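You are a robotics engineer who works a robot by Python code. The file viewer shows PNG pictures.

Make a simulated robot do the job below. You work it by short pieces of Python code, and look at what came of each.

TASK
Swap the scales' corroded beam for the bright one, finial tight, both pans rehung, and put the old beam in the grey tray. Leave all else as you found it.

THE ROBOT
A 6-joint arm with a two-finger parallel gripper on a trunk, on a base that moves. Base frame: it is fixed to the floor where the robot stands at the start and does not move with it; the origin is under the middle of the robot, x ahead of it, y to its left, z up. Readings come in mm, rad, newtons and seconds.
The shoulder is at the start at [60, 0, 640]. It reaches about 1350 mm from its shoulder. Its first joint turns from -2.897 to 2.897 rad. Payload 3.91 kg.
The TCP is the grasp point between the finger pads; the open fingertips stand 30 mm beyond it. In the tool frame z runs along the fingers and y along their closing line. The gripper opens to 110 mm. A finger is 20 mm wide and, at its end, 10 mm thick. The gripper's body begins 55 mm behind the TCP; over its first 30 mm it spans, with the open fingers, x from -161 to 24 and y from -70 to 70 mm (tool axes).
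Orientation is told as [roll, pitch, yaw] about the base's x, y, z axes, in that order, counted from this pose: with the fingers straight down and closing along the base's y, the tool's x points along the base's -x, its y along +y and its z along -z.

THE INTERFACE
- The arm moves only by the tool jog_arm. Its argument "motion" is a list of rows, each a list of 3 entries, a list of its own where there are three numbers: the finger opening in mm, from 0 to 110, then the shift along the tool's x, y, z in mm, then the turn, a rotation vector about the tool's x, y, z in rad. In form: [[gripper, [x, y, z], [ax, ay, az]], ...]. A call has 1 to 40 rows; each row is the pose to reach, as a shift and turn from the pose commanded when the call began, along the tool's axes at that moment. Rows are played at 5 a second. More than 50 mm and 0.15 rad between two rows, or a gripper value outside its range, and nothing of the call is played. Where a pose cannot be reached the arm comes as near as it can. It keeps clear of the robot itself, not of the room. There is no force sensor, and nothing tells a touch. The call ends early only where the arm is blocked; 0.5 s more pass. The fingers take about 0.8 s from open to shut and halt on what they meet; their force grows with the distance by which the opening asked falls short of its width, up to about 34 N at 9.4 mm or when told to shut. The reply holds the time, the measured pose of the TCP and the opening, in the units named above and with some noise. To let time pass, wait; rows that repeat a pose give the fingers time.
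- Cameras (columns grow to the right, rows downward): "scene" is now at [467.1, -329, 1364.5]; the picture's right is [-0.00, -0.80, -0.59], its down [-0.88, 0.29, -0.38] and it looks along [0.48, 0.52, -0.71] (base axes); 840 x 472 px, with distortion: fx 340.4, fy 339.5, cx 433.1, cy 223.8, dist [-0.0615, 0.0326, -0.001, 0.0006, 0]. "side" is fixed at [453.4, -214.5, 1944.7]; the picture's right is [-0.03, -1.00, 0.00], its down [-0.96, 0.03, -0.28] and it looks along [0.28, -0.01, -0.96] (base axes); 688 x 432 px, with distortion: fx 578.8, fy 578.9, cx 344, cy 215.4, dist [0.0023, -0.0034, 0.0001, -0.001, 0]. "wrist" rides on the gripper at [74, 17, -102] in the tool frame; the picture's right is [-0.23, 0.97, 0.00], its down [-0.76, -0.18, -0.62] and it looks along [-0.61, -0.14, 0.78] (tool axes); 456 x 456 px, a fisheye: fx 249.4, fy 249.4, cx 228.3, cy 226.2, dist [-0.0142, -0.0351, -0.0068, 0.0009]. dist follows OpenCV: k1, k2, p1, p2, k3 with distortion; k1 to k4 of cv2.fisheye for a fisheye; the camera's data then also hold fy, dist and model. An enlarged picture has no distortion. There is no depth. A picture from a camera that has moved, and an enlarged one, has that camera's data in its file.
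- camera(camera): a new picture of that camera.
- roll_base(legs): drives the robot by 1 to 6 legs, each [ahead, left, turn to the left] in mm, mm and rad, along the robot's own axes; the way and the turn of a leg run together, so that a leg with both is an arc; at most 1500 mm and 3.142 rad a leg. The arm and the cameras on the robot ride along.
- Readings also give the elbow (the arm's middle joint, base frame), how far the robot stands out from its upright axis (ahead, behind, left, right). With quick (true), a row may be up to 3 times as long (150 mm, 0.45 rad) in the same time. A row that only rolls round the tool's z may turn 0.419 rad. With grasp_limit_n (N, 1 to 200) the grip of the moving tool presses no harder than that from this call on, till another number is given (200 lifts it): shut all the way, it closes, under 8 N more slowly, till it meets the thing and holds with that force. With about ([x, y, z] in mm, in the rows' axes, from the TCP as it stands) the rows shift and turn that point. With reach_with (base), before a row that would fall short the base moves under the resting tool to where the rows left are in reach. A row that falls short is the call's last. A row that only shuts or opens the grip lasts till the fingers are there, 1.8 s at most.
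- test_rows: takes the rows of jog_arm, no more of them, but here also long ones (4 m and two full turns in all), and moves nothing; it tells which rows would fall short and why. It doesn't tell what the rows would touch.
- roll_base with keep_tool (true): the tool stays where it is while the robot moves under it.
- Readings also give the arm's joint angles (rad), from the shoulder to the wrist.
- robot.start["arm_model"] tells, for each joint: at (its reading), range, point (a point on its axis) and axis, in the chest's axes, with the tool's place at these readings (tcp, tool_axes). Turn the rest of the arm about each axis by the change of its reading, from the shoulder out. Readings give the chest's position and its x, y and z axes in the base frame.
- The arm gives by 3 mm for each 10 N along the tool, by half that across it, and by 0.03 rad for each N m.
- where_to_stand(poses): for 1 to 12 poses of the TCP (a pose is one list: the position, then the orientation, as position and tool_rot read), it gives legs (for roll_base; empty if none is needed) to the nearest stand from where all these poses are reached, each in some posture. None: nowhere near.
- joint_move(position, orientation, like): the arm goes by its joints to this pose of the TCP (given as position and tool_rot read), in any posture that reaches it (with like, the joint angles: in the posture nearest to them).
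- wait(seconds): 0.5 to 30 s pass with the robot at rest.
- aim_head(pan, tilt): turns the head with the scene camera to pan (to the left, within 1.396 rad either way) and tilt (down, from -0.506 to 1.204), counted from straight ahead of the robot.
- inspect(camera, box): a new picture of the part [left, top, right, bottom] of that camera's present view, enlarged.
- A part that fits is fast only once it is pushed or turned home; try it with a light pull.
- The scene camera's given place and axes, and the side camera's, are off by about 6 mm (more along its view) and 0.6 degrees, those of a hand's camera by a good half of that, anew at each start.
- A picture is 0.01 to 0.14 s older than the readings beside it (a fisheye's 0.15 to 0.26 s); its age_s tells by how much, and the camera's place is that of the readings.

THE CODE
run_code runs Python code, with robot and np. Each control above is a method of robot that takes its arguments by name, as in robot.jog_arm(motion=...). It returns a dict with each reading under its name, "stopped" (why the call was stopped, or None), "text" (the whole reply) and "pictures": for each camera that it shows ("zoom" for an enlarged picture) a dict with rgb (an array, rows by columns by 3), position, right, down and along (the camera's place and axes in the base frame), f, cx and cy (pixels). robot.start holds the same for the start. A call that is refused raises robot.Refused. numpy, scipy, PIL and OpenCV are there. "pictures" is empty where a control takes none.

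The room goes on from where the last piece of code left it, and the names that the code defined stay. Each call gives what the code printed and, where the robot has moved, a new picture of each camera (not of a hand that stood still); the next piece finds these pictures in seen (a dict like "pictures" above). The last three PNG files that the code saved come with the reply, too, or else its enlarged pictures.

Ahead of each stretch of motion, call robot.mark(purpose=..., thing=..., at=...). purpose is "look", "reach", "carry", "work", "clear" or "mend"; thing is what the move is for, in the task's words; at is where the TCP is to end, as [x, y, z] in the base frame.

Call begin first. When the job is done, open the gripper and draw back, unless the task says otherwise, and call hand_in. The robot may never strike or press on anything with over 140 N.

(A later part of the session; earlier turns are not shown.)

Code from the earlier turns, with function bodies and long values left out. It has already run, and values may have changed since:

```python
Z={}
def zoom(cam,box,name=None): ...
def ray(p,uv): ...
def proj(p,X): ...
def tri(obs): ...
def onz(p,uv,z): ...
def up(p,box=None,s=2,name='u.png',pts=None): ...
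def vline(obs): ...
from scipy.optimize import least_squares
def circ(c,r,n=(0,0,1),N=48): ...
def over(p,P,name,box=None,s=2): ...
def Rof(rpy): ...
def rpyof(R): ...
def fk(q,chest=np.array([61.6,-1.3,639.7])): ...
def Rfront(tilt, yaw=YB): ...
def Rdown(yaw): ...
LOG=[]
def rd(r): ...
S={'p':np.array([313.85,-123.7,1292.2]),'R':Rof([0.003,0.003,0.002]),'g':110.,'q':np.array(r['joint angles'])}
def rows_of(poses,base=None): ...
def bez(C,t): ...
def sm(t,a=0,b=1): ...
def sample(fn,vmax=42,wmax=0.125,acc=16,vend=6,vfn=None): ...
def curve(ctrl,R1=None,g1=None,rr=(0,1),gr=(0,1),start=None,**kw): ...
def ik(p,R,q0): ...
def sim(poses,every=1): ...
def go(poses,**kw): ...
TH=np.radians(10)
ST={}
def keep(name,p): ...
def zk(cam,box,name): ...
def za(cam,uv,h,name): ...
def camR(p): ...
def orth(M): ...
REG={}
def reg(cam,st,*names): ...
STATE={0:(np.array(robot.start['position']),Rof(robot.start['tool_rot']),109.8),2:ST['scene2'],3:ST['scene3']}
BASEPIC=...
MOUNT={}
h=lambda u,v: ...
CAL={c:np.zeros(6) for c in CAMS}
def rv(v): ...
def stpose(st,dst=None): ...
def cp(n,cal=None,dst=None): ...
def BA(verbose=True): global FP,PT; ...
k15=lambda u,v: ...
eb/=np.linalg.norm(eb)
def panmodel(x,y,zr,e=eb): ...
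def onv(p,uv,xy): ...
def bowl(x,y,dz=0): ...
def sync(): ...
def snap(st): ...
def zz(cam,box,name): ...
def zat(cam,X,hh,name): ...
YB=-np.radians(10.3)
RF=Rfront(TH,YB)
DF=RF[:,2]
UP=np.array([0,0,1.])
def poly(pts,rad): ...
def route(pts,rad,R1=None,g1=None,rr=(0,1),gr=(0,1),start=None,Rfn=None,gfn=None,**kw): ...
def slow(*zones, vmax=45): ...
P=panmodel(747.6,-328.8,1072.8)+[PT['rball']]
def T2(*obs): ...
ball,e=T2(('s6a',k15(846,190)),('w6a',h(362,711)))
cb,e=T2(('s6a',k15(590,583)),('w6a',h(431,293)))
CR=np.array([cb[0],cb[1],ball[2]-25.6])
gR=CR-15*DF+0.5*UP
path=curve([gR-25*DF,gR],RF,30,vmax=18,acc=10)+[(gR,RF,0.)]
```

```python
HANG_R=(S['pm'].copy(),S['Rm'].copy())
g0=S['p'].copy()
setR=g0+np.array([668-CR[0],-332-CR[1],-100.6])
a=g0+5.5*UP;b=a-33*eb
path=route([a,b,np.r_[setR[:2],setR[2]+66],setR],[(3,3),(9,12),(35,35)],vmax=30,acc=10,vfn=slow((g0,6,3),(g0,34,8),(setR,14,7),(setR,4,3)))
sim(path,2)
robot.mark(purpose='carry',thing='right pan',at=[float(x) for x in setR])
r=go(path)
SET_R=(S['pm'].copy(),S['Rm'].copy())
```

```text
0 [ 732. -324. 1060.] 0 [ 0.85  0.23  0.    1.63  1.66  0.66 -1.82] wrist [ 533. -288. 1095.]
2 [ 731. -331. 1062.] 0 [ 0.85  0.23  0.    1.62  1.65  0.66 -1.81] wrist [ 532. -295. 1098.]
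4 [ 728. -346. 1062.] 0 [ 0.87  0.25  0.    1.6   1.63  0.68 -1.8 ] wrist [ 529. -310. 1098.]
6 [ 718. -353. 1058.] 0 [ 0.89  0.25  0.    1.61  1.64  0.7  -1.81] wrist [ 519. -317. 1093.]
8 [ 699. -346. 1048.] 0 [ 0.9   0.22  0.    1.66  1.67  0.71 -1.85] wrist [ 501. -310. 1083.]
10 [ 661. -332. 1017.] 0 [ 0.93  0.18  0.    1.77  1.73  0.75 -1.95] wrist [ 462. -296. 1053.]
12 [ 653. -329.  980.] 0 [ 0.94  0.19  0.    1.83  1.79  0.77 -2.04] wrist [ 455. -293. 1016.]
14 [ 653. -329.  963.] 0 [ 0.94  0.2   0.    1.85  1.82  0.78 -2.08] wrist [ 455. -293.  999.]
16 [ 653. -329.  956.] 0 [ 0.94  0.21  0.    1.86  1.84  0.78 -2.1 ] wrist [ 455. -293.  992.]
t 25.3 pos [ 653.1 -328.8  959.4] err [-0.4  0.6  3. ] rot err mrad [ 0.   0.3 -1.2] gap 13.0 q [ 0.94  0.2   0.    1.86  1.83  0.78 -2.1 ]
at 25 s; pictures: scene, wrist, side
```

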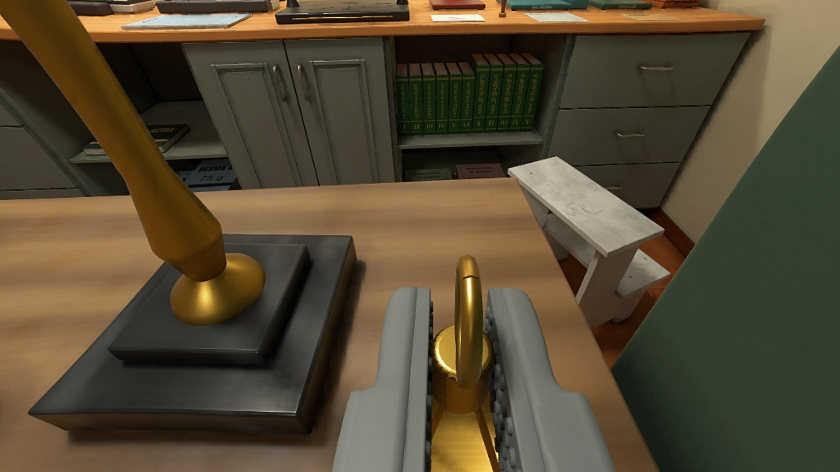

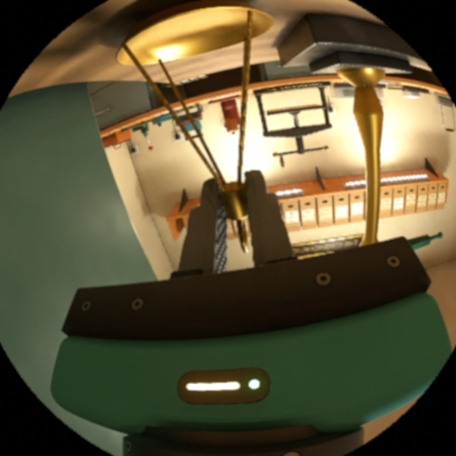

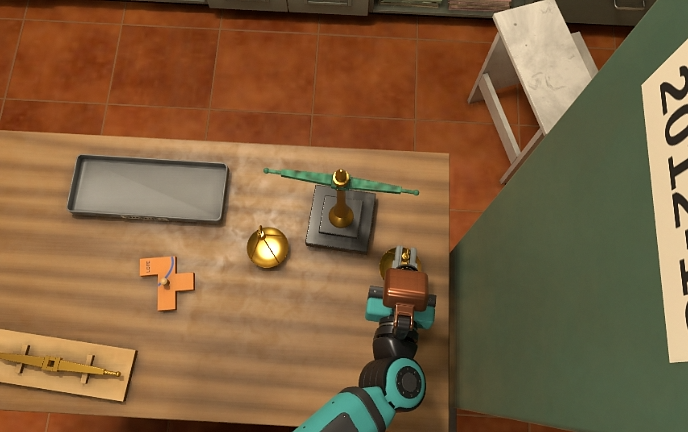

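```python
snap(7)
P=[PT[k] for k in ['base_nl','base_nr_b','step_nl','step_nr','step_fl','base_fl']]
zz('scene',[10,225,400,450],'s7a');over(cp('s7a'),P,'o1.png',None,1.5)
zz('wrist',[250,0,430,120],'w7a');over(cp('w7a'),P,'o2.png',None,2)
zz('wrist',[110,0,290,100],'w7b');up('w7b',None,2,'o3.png')
print(Z['scene7']['position'],cp('scene7')['position'],S['Rm'].T@(Z['scene7']['position']-S['pm']))
```

```text
[ 630.4 -324.5 1023.1] [ 630.108 -318.718 1030.564] [-58.712   0.143 -33.829]
at 25 s; pictures: o1.png, o2.png, o3.png
```

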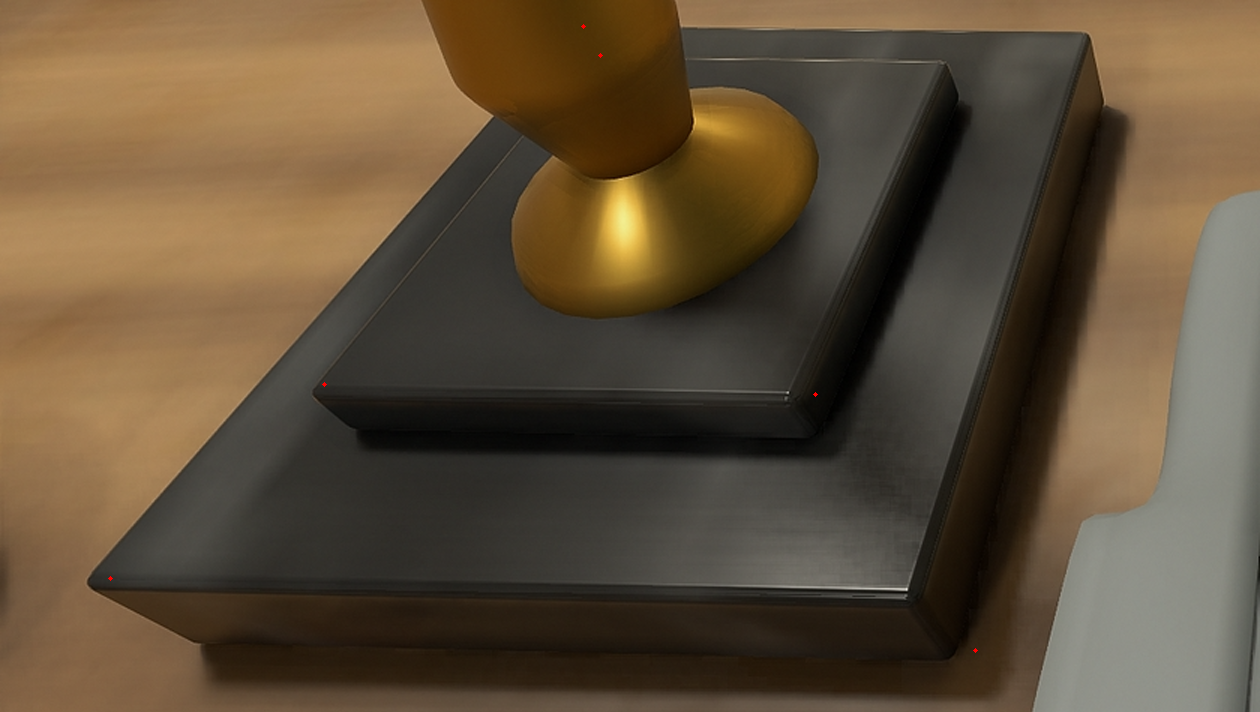

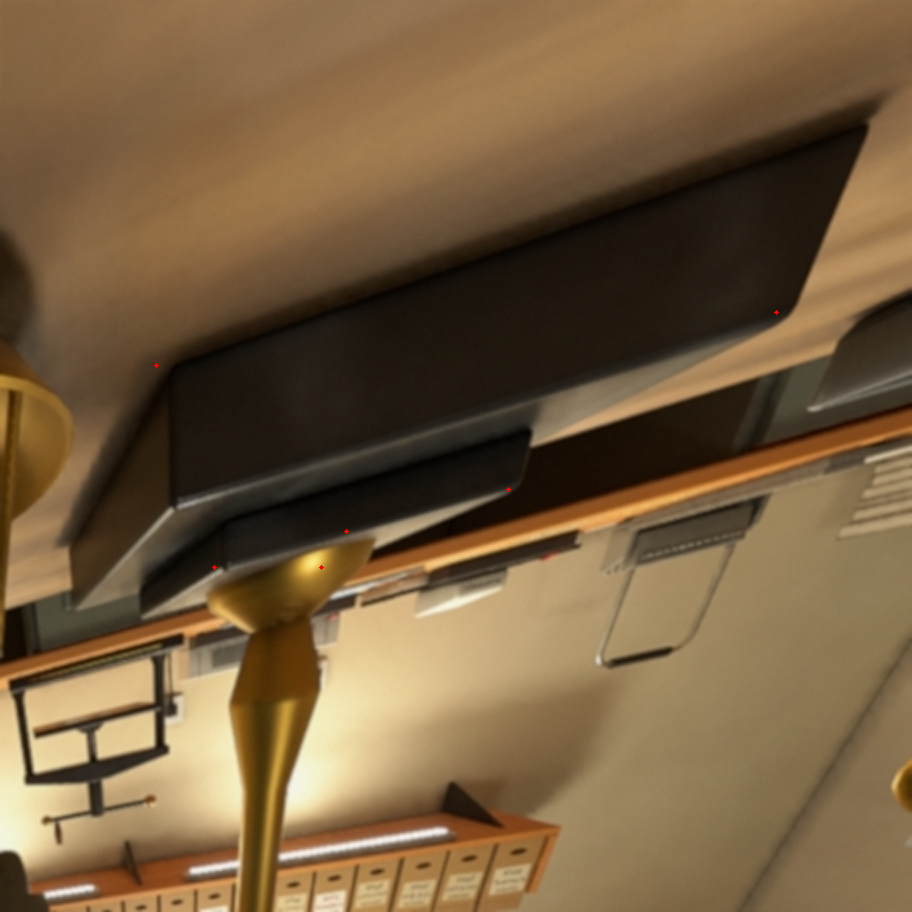

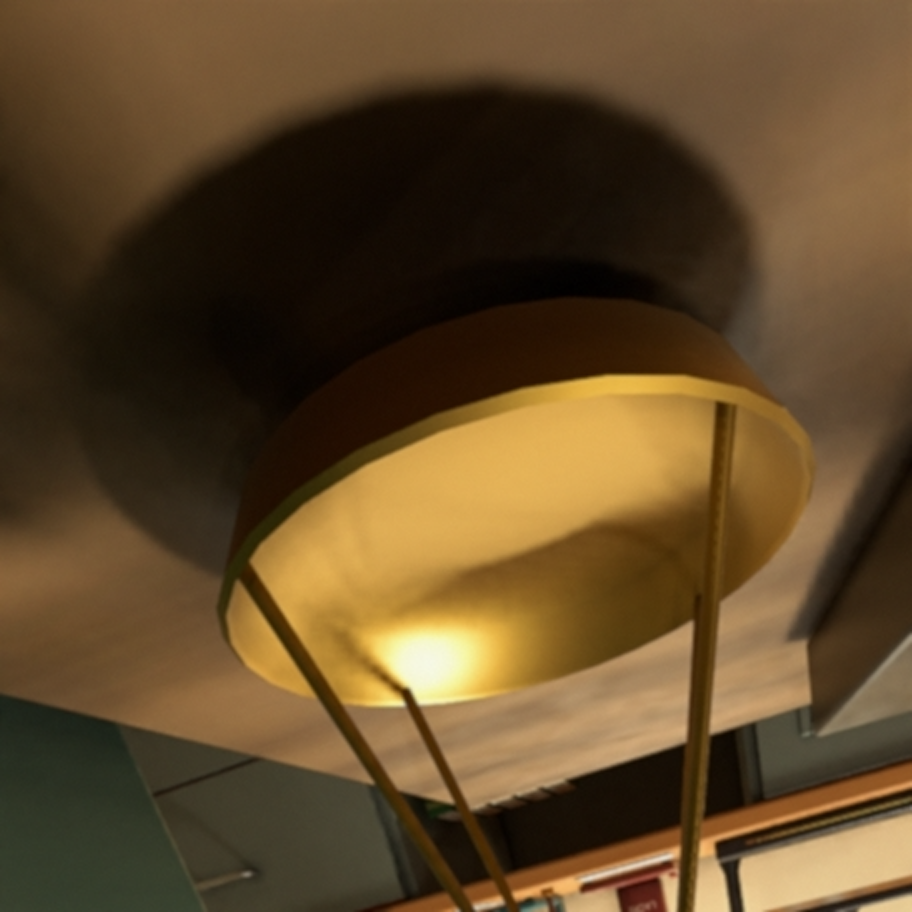

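```python
print(T2(('s7a',k15(950,659)),('w7a',h(171,368))),T2(('s7a',k15(196,642)),('w7a',h(867,125))),T2(('s7a',k15(1104,105)),('w7a',h(70,545))))
print(T2(('s7a',k15(912,601)),('w7a',h(176,505))),T2(('s7a',k15(88,584)),('w7a',h(793,313))))
c=S['pm']+15*DF
# fit the rim circle
pts=[h(*q) for q in [(218,605),(235,545),(290,490),(400,423),(520,386),(640,374),(740,389),(800,425),(815,470),(790,530),(720,598),(600,665),(480,699),(380,705),(290,692),(240,660)]]
p=cp('w7b')
def fr(x): return [np.linalg.norm((onz(p,uv,x[2])-x)[:2])-39.7 for uv in pts]
s=least_squares(fr,[c[0],c[1],864]);print(s.x,s.fun.round(1),c)
p=cp('w3c');pts=[((120+(u+.5)/4-.5),(150+(v+.5)/4-.5)) for u,v in [(60,490),(110,410),(250,328),(450,255),(650,210),(800,200),(910,220),(942,255),(910,315),(800,390),(600,470),(400,525),(220,547),(110,535)]]
s=least_squares(fr,[785,-119,964]);print(s.x,s.fun.round(1))
```

```text
(array([ 697.352, -269.796,  850.994]), [0.3, 0.3]) (array([ 719.212, -153.84 ,  850.863]), [0.1, 0.1]) (array([ 814.732, -291.663,  849.967]), [0.3, 0.3])
(array([ 697.32, -269.3 ,  873.23]), [0.2, 0.2]) (array([ 719.104, -153.585,  872.809]), [0.2, 0.2])
[ 664.821 -330.985  865.479] [-0.8  0.3  0.5  0.9  0.7  0.3 -0.1 -0.2 -0.4 -1.  -1.   1.3  1.6 -0.4
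 -0.7 -1.3] [ 667.634 -331.441  956.795]
[ 782.179 -118.22   964.018] [-0.8 -0.2  0.2  0.4  0.5  0.  -0.3 -0.2 -0.1  0.2 -0.7  0.8  0.7 -0.4]
at 25 s; pictures: none, as the robot has not moved
```

```python
for k,o in {'hub_tnl':[('s6b',k15(116,503)),('w6b',h(505,474))],'hub_tnr':[('s6b',k15(364,508)),('w6b',h(265,522))],'hub_bnr':[('s6b',k15(419,576)),('w6b',h(262,438))],'hub_bnl':[('s6b',k15(179,571)),('w6b',h(517,397))]}.items(): print(k,T2(*o))
p=cp('d_fin');ft=PT['fin_tip']
V=[(316,266),(361,262),(397,237),(412,200),(408,157),(277,247),(248,213),(241,173),(257,137)]
for z in (1099,):
    Q=np.array([onz(p,uv,z) for uv in V]);s=least_squares(lambda x:np.linalg.norm(Q[:,:2]-x[:2],axis=1)-x[2],[766,-223,14]);print(s.x)
    print((np.degrees(np.arctan2(Q[:,1]-s.x[1],Q[:,0]-s.x[0]))%30).round(1))
def gon(c,z,r_,ph): return [np.array([c[0]+r_*np.cos(ph+k*np.pi/6),c[1]+r_*np.sin(ph+k*np.pi/6),z]) for k in range(12)]
def finmodel(c,zb,ph,r_=13):
    return gon(c,zb+3,r_,ph)+gon(c,zb+14,r_,ph)+circ([c[0],c[1],zb],10,N=40)+[np.array([c[0],c[1],zb+43])]
c6=np.array([765.3,-222.0])
P=finmodel(c6,1085.6,np.radians(22))
over(cp('s6b'),P,'o1.png',[0,100,400,450],2.5);over(cp('w6b'),P,'o2.png',[70,190,290,400],4)
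```

```text
hub_tnl (array([ 756.825, -207.498, 1084.05 ]), [0.3, 0.3])
hub_tnr (array([ 751.306, -234.318, 1084.079]), [0.4, 0.4])
hub_bnr (array([ 752.505, -234.435, 1073.941]), [0.9, 0.9])
hub_bnl (array([ 757.017, -207.3  , 1074.707]), [0.3, 0.3])
[ 766.884 -223.931   12.718]
[20.4 20.1 19.4 17.4 18.7 20.8 19.  20.3 22.9]
at 25 s; pictures: o1.png, o2.png
```

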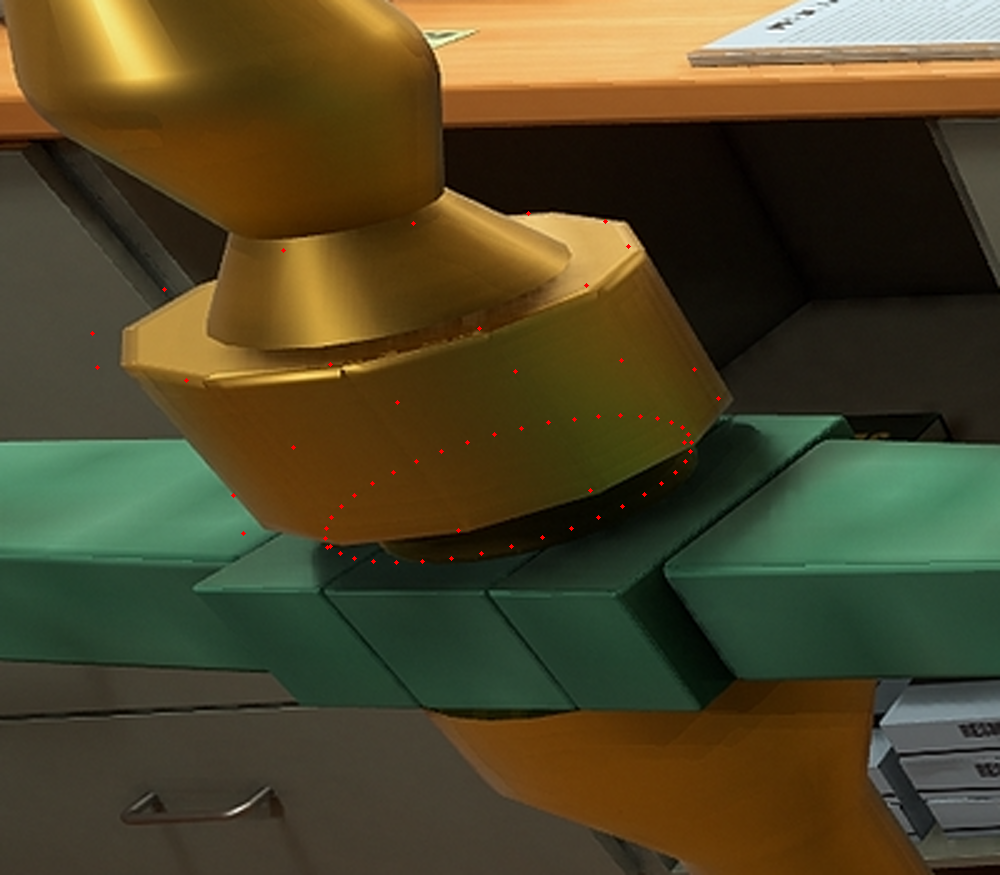

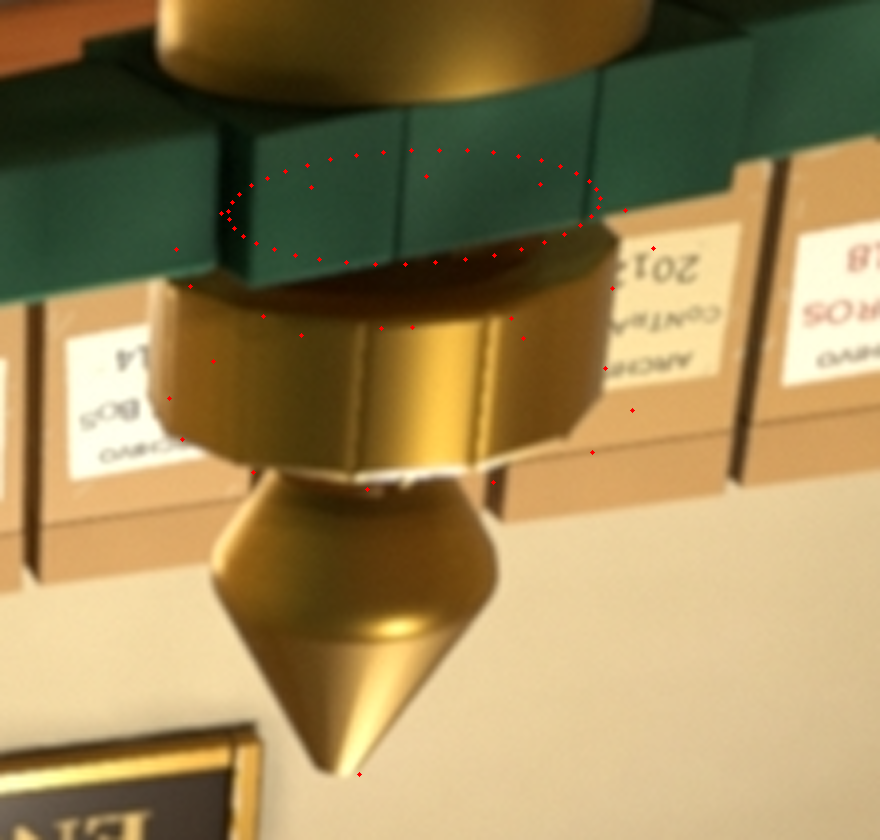

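```python
def box_pts(x,y,z,n=5):
    g=np.stack(np.meshgrid(np.linspace(*x,n),np.linspace(*y,n),np.linspace(*z,n)),-1).reshape(-1,3);return g
def hand_pts(g):
    P=[box_pts((-10,10),(s*g/2,s*(g/2+10)),(15,30),3) for s in(1,-1)]+[box_pts((-10,10),(s*g/2,s*(g/2+15)),(-55,15),4) for s in(1,-1)]
    P+=[box_pts((-26,26),(-70,70),(-130,-55),7),box_pts((-112,-42),(-45,45),(-110,-22),6),box_pts((-135,-20),(-25,25),(-175,-100),5),box_pts((50,98),(-8,42),(-130,-85),4),box_pts((-45,45),(-45,45),(-250,-130),4)]
    return np.vstack(P)
def dseg(P,a,b):
    a=np.array(a,float);b=np.array(b,float);t=np.clip((P-a)@(b-a)/((b-a)@(b-a)),0,1);return np.linalg.norm(P-a-t[:,None]*(b-a),axis=1)
PC=np.array([766.0,-223.0])
OB={'beam':lambda P:dseg(P,PT['lball'],PT['rball'])-9,
'pillar':lambda P:dseg(P,[*PC,850],[*PC,1085])-14,
'finial':lambda P:dseg(P,[*PC,1090],[*PC,1120])-10,
'panL':lambda P:np.minimum(dseg(P,[714,-82,850],[714,-82,975])-13,dseg(P,[714,-82,840],[714,-82,850])-42),
'panR':lambda P:np.minimum(dseg(P,[668,-331,850],[668,-331,975])-13,dseg(P,[668,-331,840],[668,-331,850])-42),
'table':lambda P:P[:,2]-850,
'shelf':lambda P:np.hypot(np.maximum(0,P[:,1]-(-450+(719-P[:,0])*0.095)),np.maximum(0,P[:,0]-722))}
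def clear(path,skip=(),extra=None):
    out={}
    for i,(p,R,g) in enumerate(path):
        H=hand_pts(max(g,13))
        if extra is not None: H=np.vstack([H,extra])
        P=p+H@R.T
        for k,f in OB.items():
            if k in skip: continue
            d=f(P).min()
            if k not in out or d<out[k][0]: out[k]=(round(float(d)),i)
    print(out)
def Rz(a): return rv(np.array([0,0,a]))
Y0=np.radians(-175.3)
preF=np.array([*PC,1172.])
st=(S['p'].copy(),S['R'].copy(),36.)
Rfn=lambda t:Rfront(TH+(np.pi/2-TH)*sm(t,0.13,0.85),YB)@Rz((YB-Y0)*sm(t,0.2,0.97))
path=route([S['p']-75*DF,np.array([610,-250,1200.]),np.array([*PC,1215.]),preF],[(35,60),(110,90),(55,40)],start=st,Rfn=Rfn,gfn=lambda t:36+14*sm(t,.3,.8),vmax=45,wmax=0.14,acc=14)
sim(path,2);clear(path)
print(len(path),robot.test_rows(motion=rows_of(path))['text'])
tp=[(np.array([*PC,1116.5]),Rdown(np.radians(a)),26.) for a in (-175,-195,-150,-100,-50,0,50,100,135)]
print(robot.test_rows(motion=rows_of(path[2::3]+tp))['text'])
clear([(np.array([*PC,1116.5]),Rdown(np.radians(a)),40.) for a in range(-195,136,10)])
```

```text
0 [ 645. -328.  958.] 36 [ 0.95  0.2   0.    1.87  1.83  0.79 -2.1 ] wrist [ 446. -292.  994.]
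2 [ 593. -315.  979.] 36 [ 1.    0.12  0.    1.93  1.77  0.83 -2.05] wrist [ 394. -279. 1015.]
4 [ 590. -295. 1042.] 36 [ 0.98  0.05  0.    1.81  1.34  0.76 -1.49] wrist [ 402. -261. 1115.]
6 [ 594. -287. 1073.] 37 [ 0.95  0.04  0.    1.71  1.    0.79 -0.93] wrist [ 420. -255. 1176.]
8 [ 597. -280. 1097.] 38 [ 0.92  0.06  0.    1.61  0.74  0.89 -0.46] wrist [ 440. -251. 1226.]
10 [ 601. -273. 1118.] 40 [ 0.89  0.08  0.    1.5   0.55  1.02 -0.04] wrist [ 463. -248. 1268.]
12 [ 607. -267. 1137.] 42 [0.85 0.11 0.   1.4  0.4  1.16 0.32] wrist [ 490. -246. 1305.]
14 [ 614. -261. 1155.] 44 [0.82 0.16 0.   1.28 0.29 1.31 0.66] wrist [ 520. -244. 1336.]
16 [ 625. -255. 1172.] 45 [0.78 0.21 0.   1.17 0.21 1.46 0.98] wrist [ 553. -242. 1363.]
18 [ 639. -249. 1186.] 47 [0.74 0.27 0.   1.04 0.13 1.62 1.28] wrist [ 589. -240. 1384.]
20 [ 658. -244. 1198.] 49 [0.71 0.34 0.   0.9  0.08 1.76 1.57] wrist [ 627. -238. 1400.]
22 [ 681. -238. 1206.] 50 [0.67 0.43 0.   0.75 0.03 1.91 1.86] wrist [ 668. -236. 1410.]
24 [ 711. -233. 1210.] 50 [0.64 0.53 0.   0.57 0.   2.03 2.16] wrist [ 710. -232. 1415.]
26 [ 748. -226. 1206.] 50 [ 0.6   0.65  0.    0.37 -0.    2.12  2.41] wrist [ 748. -226. 1411.]
28 [ 766. -223. 1177.] 50 [ 0.59  0.62  0.    0.5  -0.    2.03  2.47] wrist [ 766. -223. 1382.]
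29 [ 766. -223. 1172.] 50 [ 0.59  0.6   0.    0.53 -0.    2.01  2.47] wrist [ 766. -223. 1377.]
{'beam': (54, 29), 'pillar': (48, 29), 'finial': (23, 29), 'panL': (180, 0), 'panR': (4, 0), 'table': (26, 0), 'shelf': (43, 12)}
30 would fall short: row 26, 27, 28, 29, 30 (row 26: joint 5 at its end (1 is at the shoulder); short by 19.0 mm and 0.122 rad; no clear posture reaches the last pose from here; it does with the base 71.0 mm ahead and -71.0 to the left; it does with the tool turned by [0.035, -0.524, 0.0] rad about the base axes; with reach_with the robot looks for a place from which the rows are in reach)
would fall short: row 9, 10, 12, 13, 19 (row 9: joint 5 at its end (1 is at the shoulder); short by 27.0 mm and 0.192 rad; no clear posture reaches the last pose from here; it does with the base 100.0 mm ahead and 0.0 to the left; it does with the tool turned by [0.0, -0.262, 0.0] rad about the base axes; with reach_with the robot looks for a place from which the rows are in reach)
{'beam': (-2, 0), 'pillar': (6, 0), 'finial': (10, 32), 'panL': (150, 23), 'panR': (147, 32), 'table': (236, 0), 'shelf': (96, 10)}
at 25 s; pictures: scene, wrist, side
```

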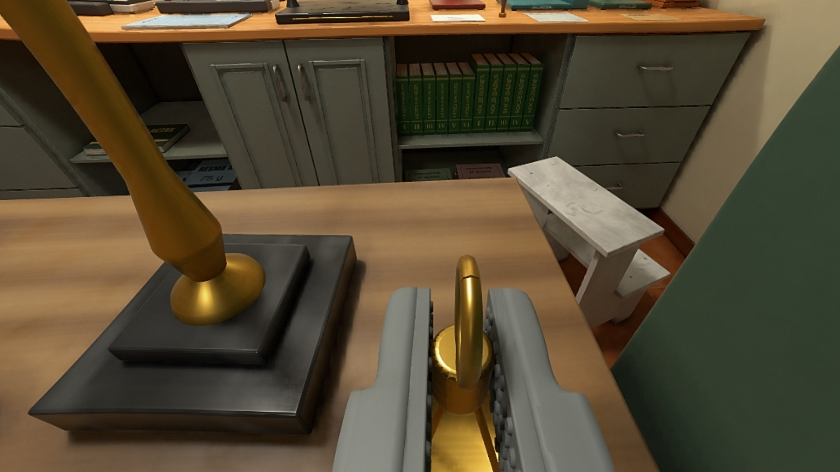

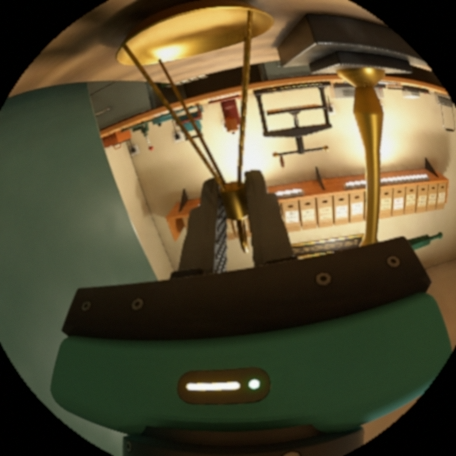

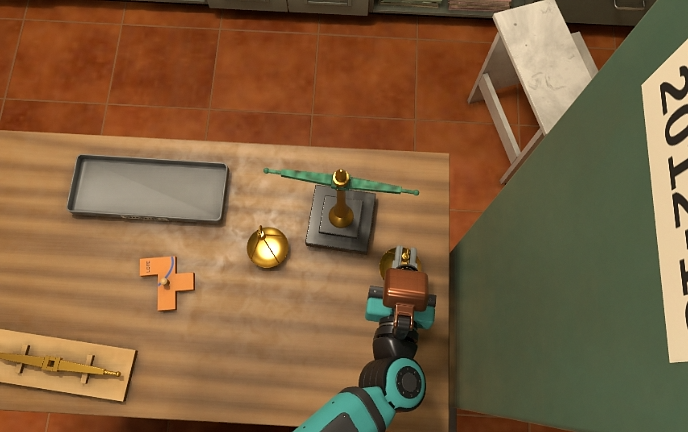

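```python
preF=np.array([*PC,1150.])
Rfn=lambda t:Rfront(TH+(np.pi/2-TH)*sm(t,0.13,0.97),YB)@Rz((YB-Y0)*sm(t,0.18,0.88))
path=route([S['p']-75*DF,np.array([610,-245,1165.]),np.array([*PC,1166.]),preF],[(35,60),(110,90),(40,14)],start=st,Rfn=Rfn,gfn=lambda t:36+16*sm(t,.3,.8),vmax=45,wmax=0.14,acc=14)
sim(path,2);clear(path[2:])
print(len(path),robot.test_rows(motion=rows_of(path))['text'])
for seq in [(-175,-185),(-175,-195),(-175,-160),(-175,-150),(-175,-120,-60,0,60,100,120,130,135)]:
    tp=[(np.array([*PC,1116.5]),Rdown(np.radians(a)),26.) for a in seq]
    print(seq,robot.test_rows(motion=rows_of(path[2::3]+tp))['text'][:200])
```

```text
0 [ 645. -328.  958.] 36 [ 0.95  0.2   0.    1.87  1.83  0.79 -2.1 ] wrist [ 446. -292.  993.]
2 [ 593. -314.  978.] 36 [ 1.    0.12  0.    1.93  1.77  0.83 -2.05] wrist [ 395. -278. 1015.]
4 [ 589. -296. 1025.] 36 [ 0.98  0.06  0.    1.86  1.46  0.76 -1.53] wrist [ 397. -261. 1089.]
6 [ 593. -287. 1049.] 37 [ 0.96  0.04  0.    1.79  1.22  0.75 -1.03] wrist [ 409. -254. 1134.]
8 [ 596. -280. 1068.] 38 [ 0.94  0.04  0.    1.72  1.    0.78 -0.57] wrist [ 422. -249. 1172.]
10 [ 599. -274. 1085.] 40 [ 0.92  0.04  0.    1.65  0.81  0.84 -0.13] wrist [ 437. -245. 1207.]
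12 [ 604. -268. 1100.] 41 [0.89 0.06 0.   1.58 0.65 0.92 0.28] wrist [ 455. -241. 1238.]
14 [ 611. -262. 1115.] 43 [0.86 0.08 0.   1.5  0.51 1.02 0.66] wrist [ 476. -238. 1268.]
16 [ 619. -256. 1128.] 45 [0.83 0.11 0.   1.42 0.4  1.13 1.01] wrist [ 501. -235. 1295.]
18 [ 630. -251. 1141.] 47 [0.8  0.15 0.   1.33 0.31 1.25 1.35] wrist [ 530. -232. 1319.]
20 [ 644. -245. 1152.] 49 [0.76 0.2  0.   1.22 0.22 1.38 1.67] wrist [ 564. -230. 1340.]
22 [ 663. -239. 1160.] 51 [0.72 0.26 0.   1.11 0.15 1.52 1.98] wrist [ 604. -229. 1356.]
24 [ 689. -234. 1165.] 52 [0.67 0.35 0.   0.96 0.08 1.69 2.27] wrist [ 656. -228. 1367.]
26 [ 734. -228. 1166.] 52 [0.62 0.49 0.   0.73 0.01 1.89 2.45] wrist [ 728. -227. 1371.]
28 [ 765. -223. 1155.] 52 [ 0.59  0.57  0.    0.63 -0.    1.95  2.47] wrist [ 765. -223. 1360.]
29 [ 766. -223. 1150.] 52 [ 0.59  0.56  0.    0.65 -0.    1.93  2.47] wrist [ 766. -223. 1355.]
{'beam': (32, 27), 'pillar': (30, 27), 'finial': (16, 27), 'panL': (171, 27), 'panR': (35, 0), 'table': (47, 0), 'shelf': (40, 9)}
30 every row is in reach
(-175, -185) every row is in reach
(-175, -195) would fall short: row 12 (row 12: the arm would meet the robot's body; short by 0.0 mm and 0.873 rad; no clear posture reaches the last pose from here; it does with the base 100.0 mm ahead and 0.0 to 
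(-175, -160) every row is in reach
(-175, -150) every row is in reach
(-175, -120, -60, 0, 60, 100, 120, 130, 135) would fall short: row 18, 19 (row 18: the arm would meet the robot's body; short by 0.0 mm and 0.14 rad; no clear posture reaches the last pose from here; it does with the base 100.0 mm ahead and 0.0
at 25 s; pictures: scene, wrist, side
```

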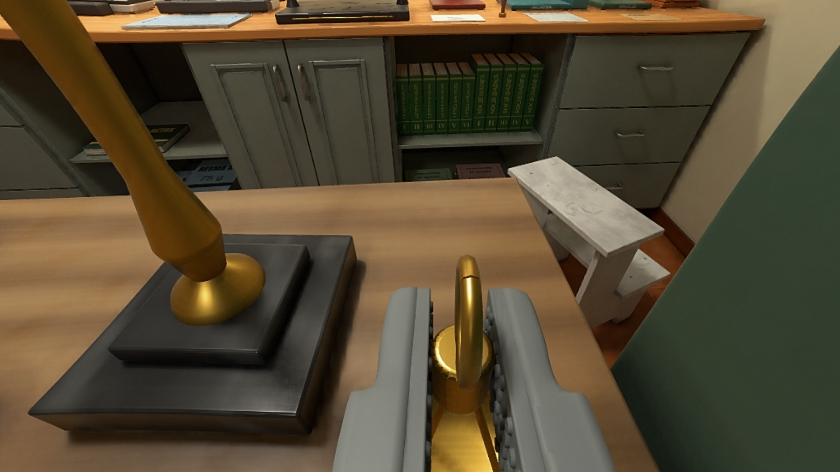

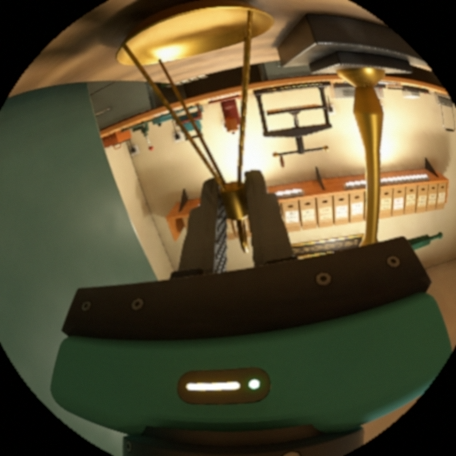

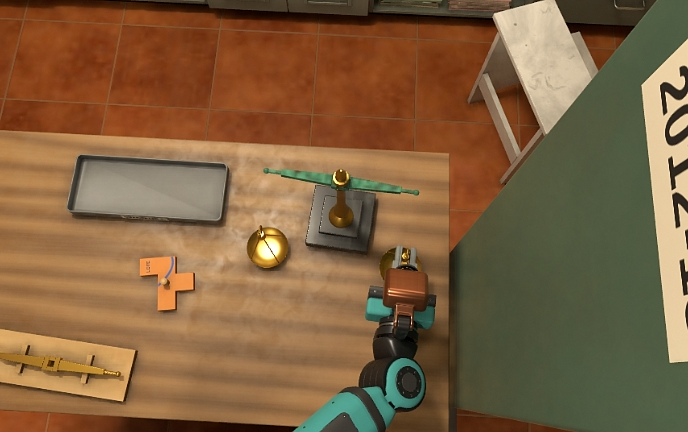

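```python
robot.mark(purpose='clear',thing='right pan',at=[float(x) for x in S['p']-50*DF])
r=go([(S['p'].copy(),S['R'].copy(),36.)])
SET_R2=(S['pm'].copy(),S['Rm'].copy())
robot.mark(purpose='reach',thing='finial',at=[766,-223,1116.5])
r=go(path)
```

```text
t 25.9 pos [ 654.9 -330.6  956.6] err [ 1.4 -1.2  0.2] rot err mrad [ 0.9  0.1 -0.3] gap 36.2 q [ 0.94  0.2   0.    1.86  1.84  0.78 -2.1 ]
t 32.4 pos [ 766.3 -223.7 1150.7] err [ 0.3 -0.7  0.7] rot err mrad [-4.7 -3.4  0.6] gap 52.2 q [ 0.59  0.54  0.    0.66 -0.    1.92  2.47]
at 32 s; pictures: scene, wrist, side
```

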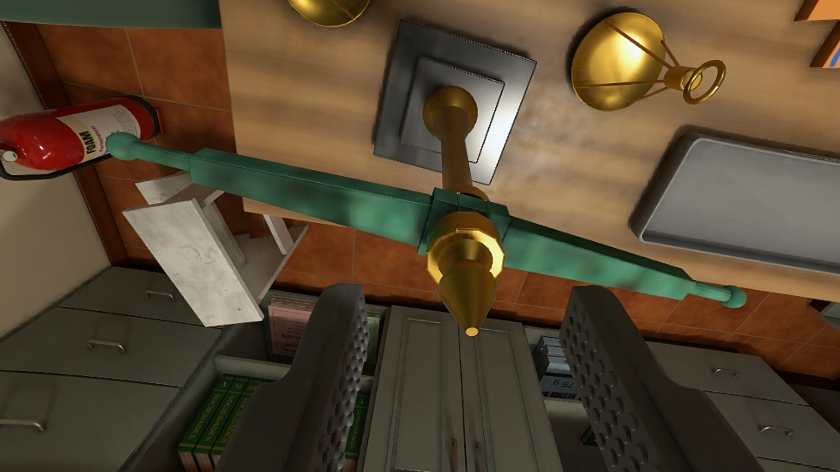

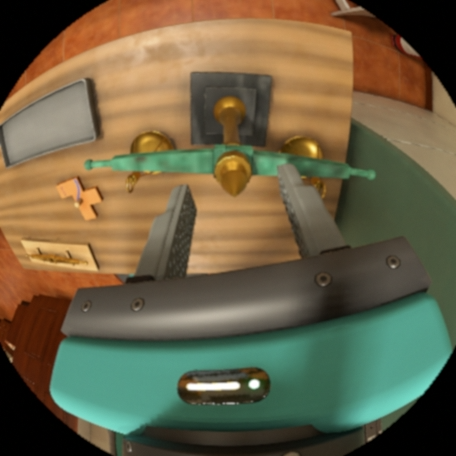

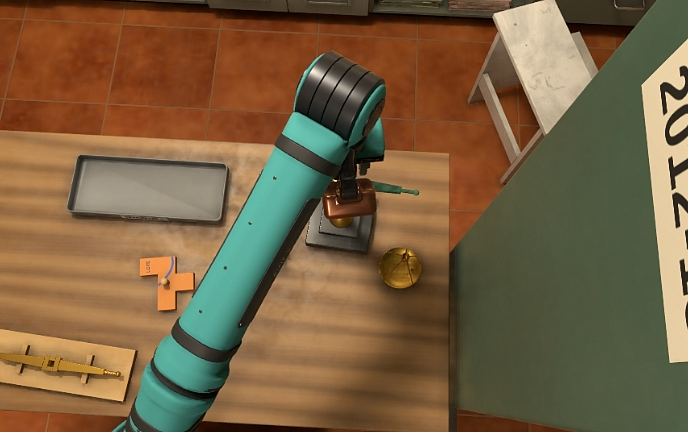

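```python
snap(8)
def fcorn(st):
    pm,Rm_=stpose(st);g=STATE[st][2]
    return [pm+Rm_@np.array([sx*FP[0],sy*(g/2+FP[1]),FP[2]]) for sx in(-1,1) for sy in (-1,1)]
def finmodel(c,zb,ph,r_=13):
    return gon(c,zb+4,r_,ph)+gon(c,zb+14.5,r_,ph)+[np.array([c[0],c[1],zb+43.7])]
P=finmodel(PC,1084.2,np.radians(19.7))+fcorn(8)+[PT['lball'],PT['rball']]
zz('scene',[320,175,610,350],'s8a');over(cp('s8a'),P,'o1.png',None,1.5)
zz('wrist',[170,120,300,250],'w8a');over(cp('w8a'),P,'o2.png',None,2)
over(cp('scene8'),P,'o3.png',None,1.5)
```

```text
at 32 s; pictures: o1.png, o2.png, o3.png
```

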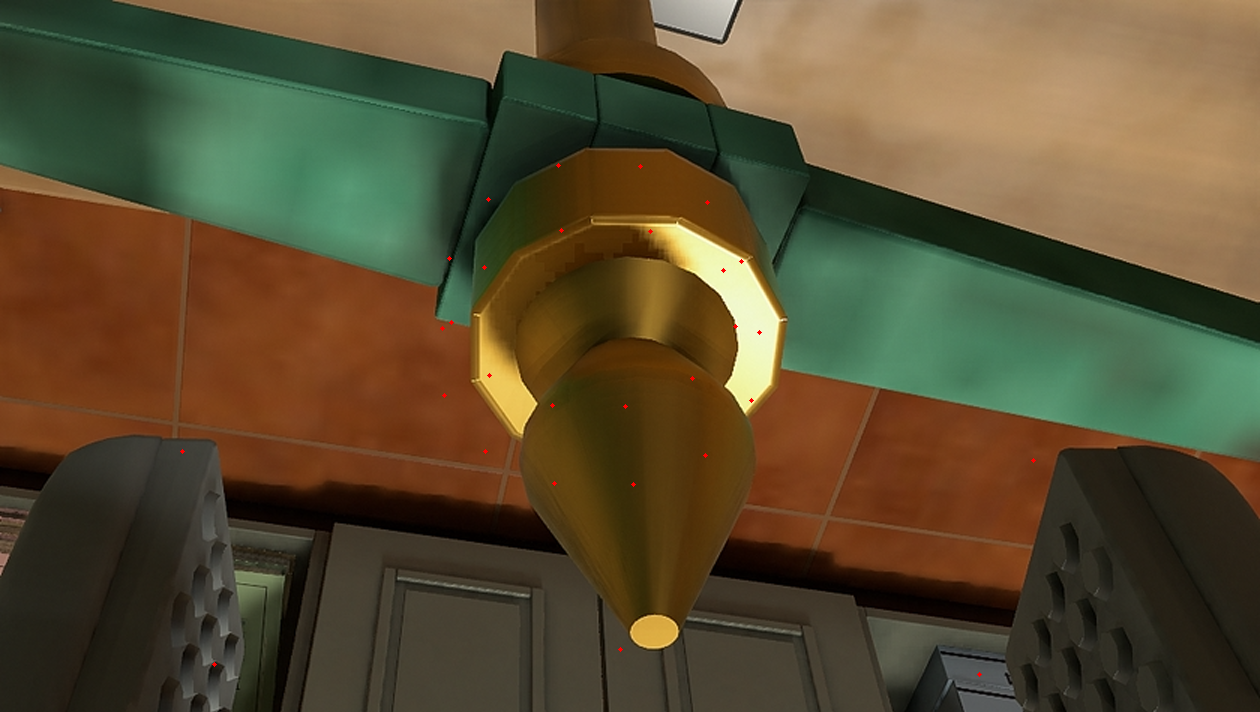

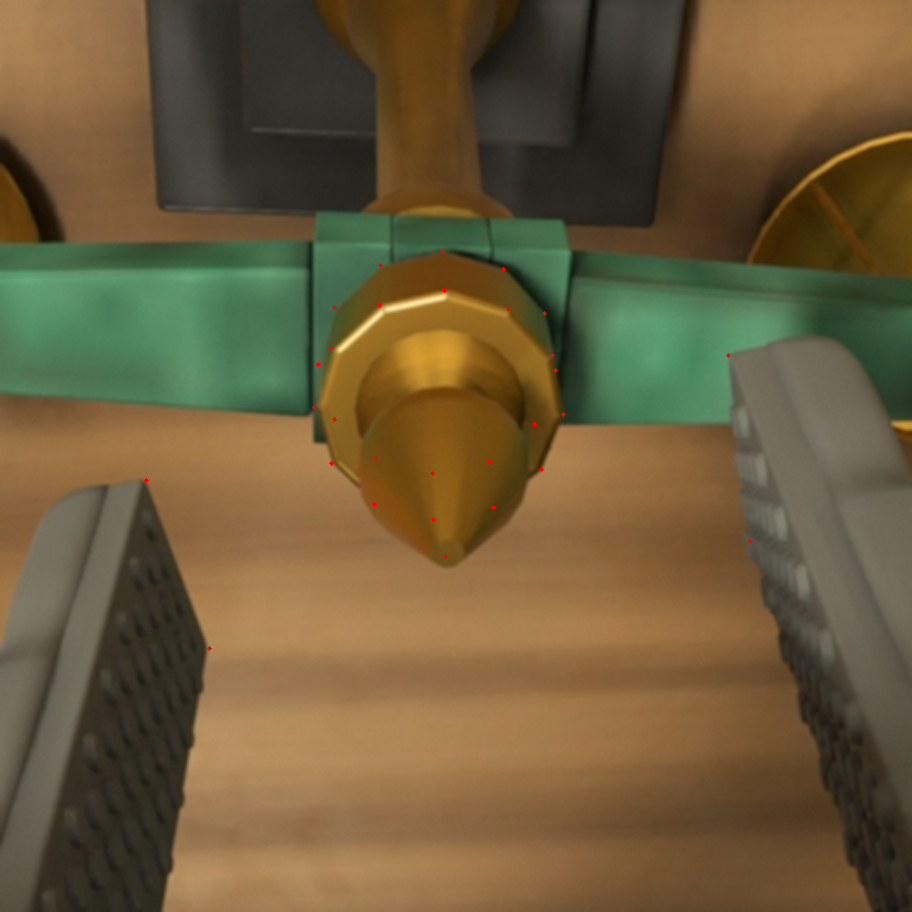

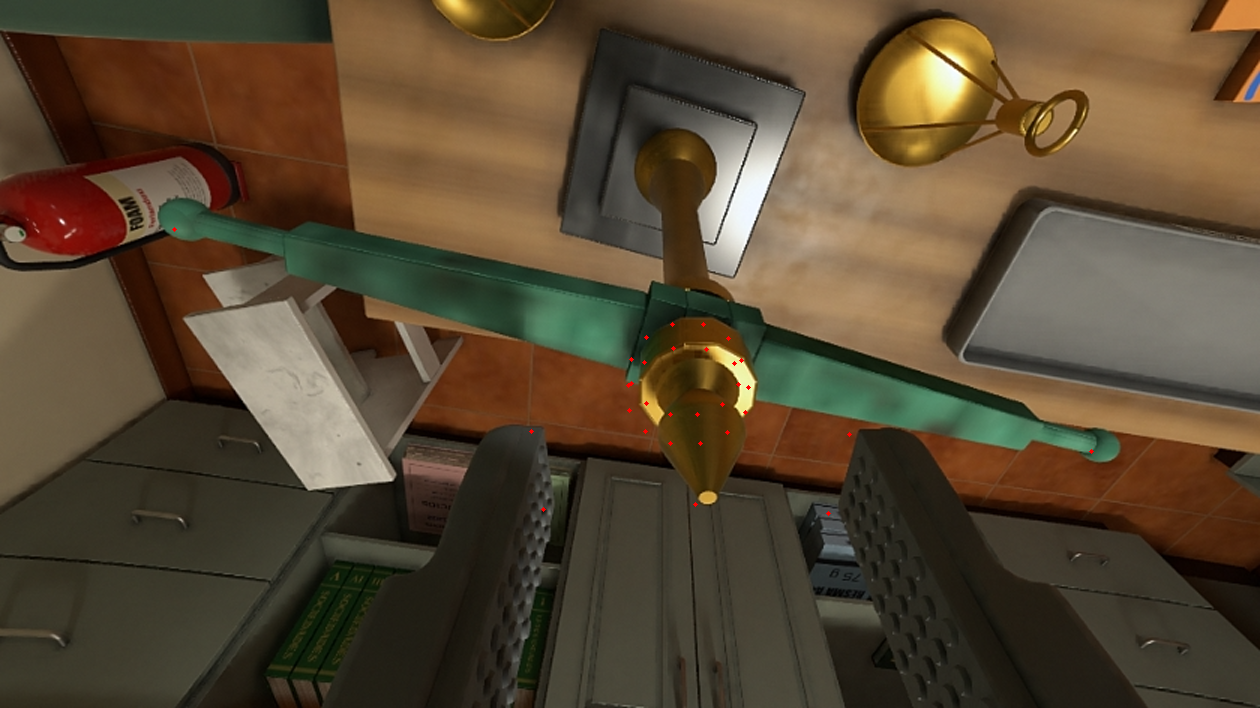

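```python
print(LOG[-1]['head pan, tilt'])
for n in ['scene3','scene7','scene8']:
    pm,Rm_,g=ST[n];print(n,Rm_.T@(Z[n]['position']-pm),Rm_.T@Z[n]['along'],Rm_.T@Z[n]['right'])
# pivot: same camera-frame offset in both head poses
(t0,Ra),(t1,Rb)=MOUNT['head0'],MOUNT['scene']
off=np.linalg.lstsq(Ra-Rb,t0-t1,rcond=1e-2)[0]
print(off,t0-Ra@off,t1-Rb@off)
A=np.vstack([Ra-Rb,Rb[1:2]]);b=np.r_[t0-t1,t1[1]]
off=np.linalg.lstsq(A,b,rcond=None)[0];PIV=t1-Rb@off;print(off,PIV,t0-Ra@off)
```

```text
[0.017, 0.518]
scene3 [-59.409   1.458 -34.803] [0.495 0.014 0.869] [ 0.    -1.     0.016]
scene7 [-58.712   0.143 -33.829] [0.495 0.016 0.869] [-0.    -1.     0.018]
scene8 [-59.165   2.19  -34.567] [0.497 0.016 0.867] [ 0.001 -1.     0.018]
[-11.418 -18.108  95.648] [ -90.696  -10.833 -126.875] [ -91.017  -11.392 -126.687]
[  0.031 -25.598  95.597] [ -84.485   -0.    -130.527] [ -84.164    0.559 -130.715]
at 32 s; pictures: none, as the robot has not moved
```

```python
HD={}
def cp(n,cal=None,dst=None,hd=None):
    cal=CAL if cal is None else cal;hd=HD if hd is None else hd
    c,st=REG[n];p=Z[n];t,Rc=MOUNT[c];d=cal[c]
    t=t+d[:3];Rc=rv(d[3:]*1e-3)@Rc
    if c=='side': rel=np.eye(3)
    else:
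        rel=orth(camR(Z[BASEPIC[(c,st)]]).T@camR(p)) if c=='wrist' else np.eye(3)
        if c=='scene' and st in hd:
            Q=rv(np.r_[hd[st],0]*1e-3);t=PIV+Q@(t-PIV);Rc=Q@Rc
        pm,Rm_=stpose(st,dst);t=pm+Rm_@t;Rc=Rm_@Rc
    Rc=Rc@rel;q=dict(p);q.update(position=t,right=Rc[:,0],down=Rc[:,1],along=Rc[:,2]);return q
def fpt(st,sx,sy):
    pm,Rm_=stpose(st);return pm+Rm_@np.array([sx*FP[0],sy*(STATE[st][2]/2+FP[1]),FP[2]])
def headfit(st,obs):
    def f(x):
        return np.concatenate([proj(cp(n,hd={st:x}),fpt(st,sx,sy))-uv for (sx,sy),n,uv in obs])
    s=least_squares(f,[0,0]);HD[st]=s.x;print('head',st,s.x.round(1),'res',s.fun.round(1))
headfit(8,[((-1,1),'s8a',k15(217,441)),((-1,-1),'s8a',k15(1061,449))])
headfit(2,[((-1,1),'f2L',(428,108)),((-1,-1),'f2R',(418,104)),((1,1),'f2L',(511,345)),((1,-1),'f2R',(311,343))])
X,e=T2(('s8a',k15(654,632)),('w8a',h(449,553)));print(X,e,'tool',S['Rm'].T@(X-S['pm']))
def fitnut(obs,x0):
    # obs: picture, uv of top-face vertices; returns centre, top z, phase
    def f(x):
        r_=[]
        for n,uv in obs:
            p=cp(n);E=np.array([proj(p,X)-uv for X in gon(x[:2],x[2],x[4],x[3])]);r_+=list(E[np.argmin(np.linalg.norm(E,axis=1))])
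        return np.r_[r_,(x[4]-12.8)*5]
    s=least_squares(f,x0);print('nut',s.x[:3].round(2),np.degrees(s.x[3]).round(1),s.x[4].round(2),'rms',np.sqrt(np.mean(s.fun**2)).round(2));return s.x
nut=fitnut([('s8a',k15(*q)) for q in [(592,217),(678,219),(752,257),(787,320),(781,384),(473,313),(472,380),(514,254)]]+[('w8a',h(*q)) for q in [(446,292),(383,307),(335,349),(319,408),(334,462),(510,310),(553,356),(563,414)]],[766,-223,1098.7,np.radians(19.7),12.8])
print(S['pm'],S['Rm'].T@(nut[:3]-S['pm']))
```

```text
head 8 [-11.5   3.9] res [-3.  -2.5  2.3  2.6]
head 2 [0.7 4.3] res [-12.1  -2.8  13.1  -1.1  -8.2   1.6   5.    3.7]
[ 765.89  -222.993 1127.437] [0.4, 0.4] tool [-0.42  -0.855 23.258]
nut [ 765.73 -222.96 1098.4 ] 19.5 12.89 rms 0.99
[ 766.3 -223.7 1150.7] [-0.664 -1.045 52.297]
at 32 s; pictures: none, as the robot has not moved
```

```python
sync()
FC=np.array([765.8,-223.0]);ZF=1116.2
gF=np.array([*FC,ZF])
path=curve([np.array([*FC,1135.]),gF],Rdown(Y0),40,vmax=16,acc=9)+[(gF,Rdown(Y0),0.)]
r=go(path,grasp_limit_n=200)
robot.mark(purpose='work',thing='finial',at=[float(x) for x in gF])
YAW=Y0
r=go([(gF,Rdown(Y0+a),0.) for a in (0.04,0.12,0.22,0.3)]);YAW=Y0+0.3
```

```text
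t 34.3 pos [ 766.7 -223.8 1115.6] err [ 0.9 -0.8 -0.6] rot err mrad [ 4.2 -2.7 -1.4] gap 24.5 q [0.59 0.5  0.   0.8  0.   1.83 2.47]
t 35.6 pos [ 766.7 -223.6 1115.6] err [ 0.9 -0.6 -0.6] rot err mrad [ 4.5 -0.4 -2.4] gap 24.5 q [0.59 0.5  0.   0.8  0.   1.84 2.17]
at 36 s; pictures: scene, wrist, side
```

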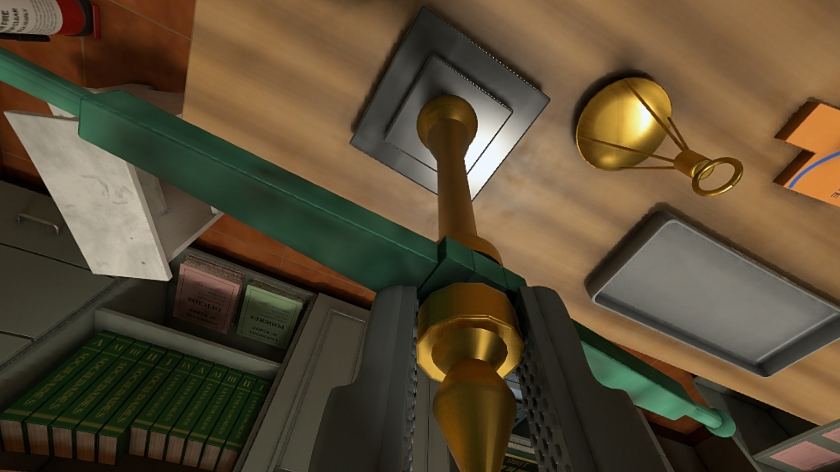

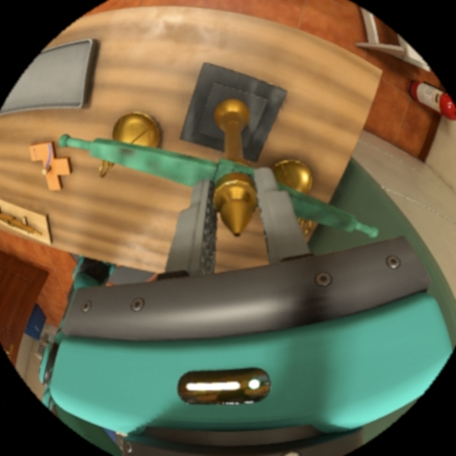

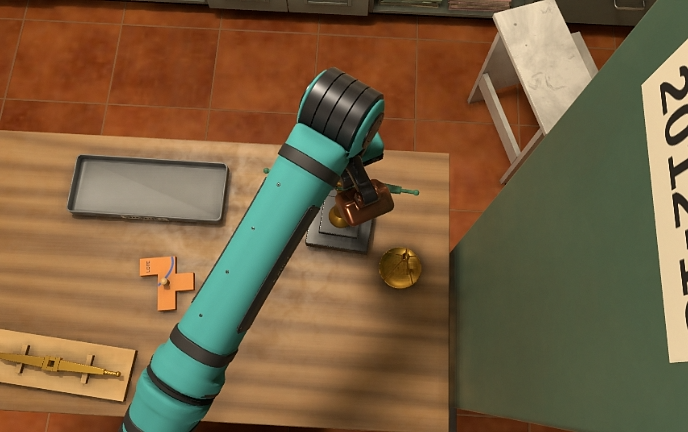

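```python
snap(9)
P=finmodel(FC,1083.9,np.radians(19.5)+0.3)+fcorn(9)
HD[9]=HD[8].copy()
zz('scene',[320,220,620,390],'s9a');over(cp('s9a'),P,'o1.png',None,1.5)
zz('wrist',[180,140,290,250],'w9a');over(cp('w9a'),P,'o2.png',None,2)
```

```text
at 36 s; pictures: o1.png, o2.png
```

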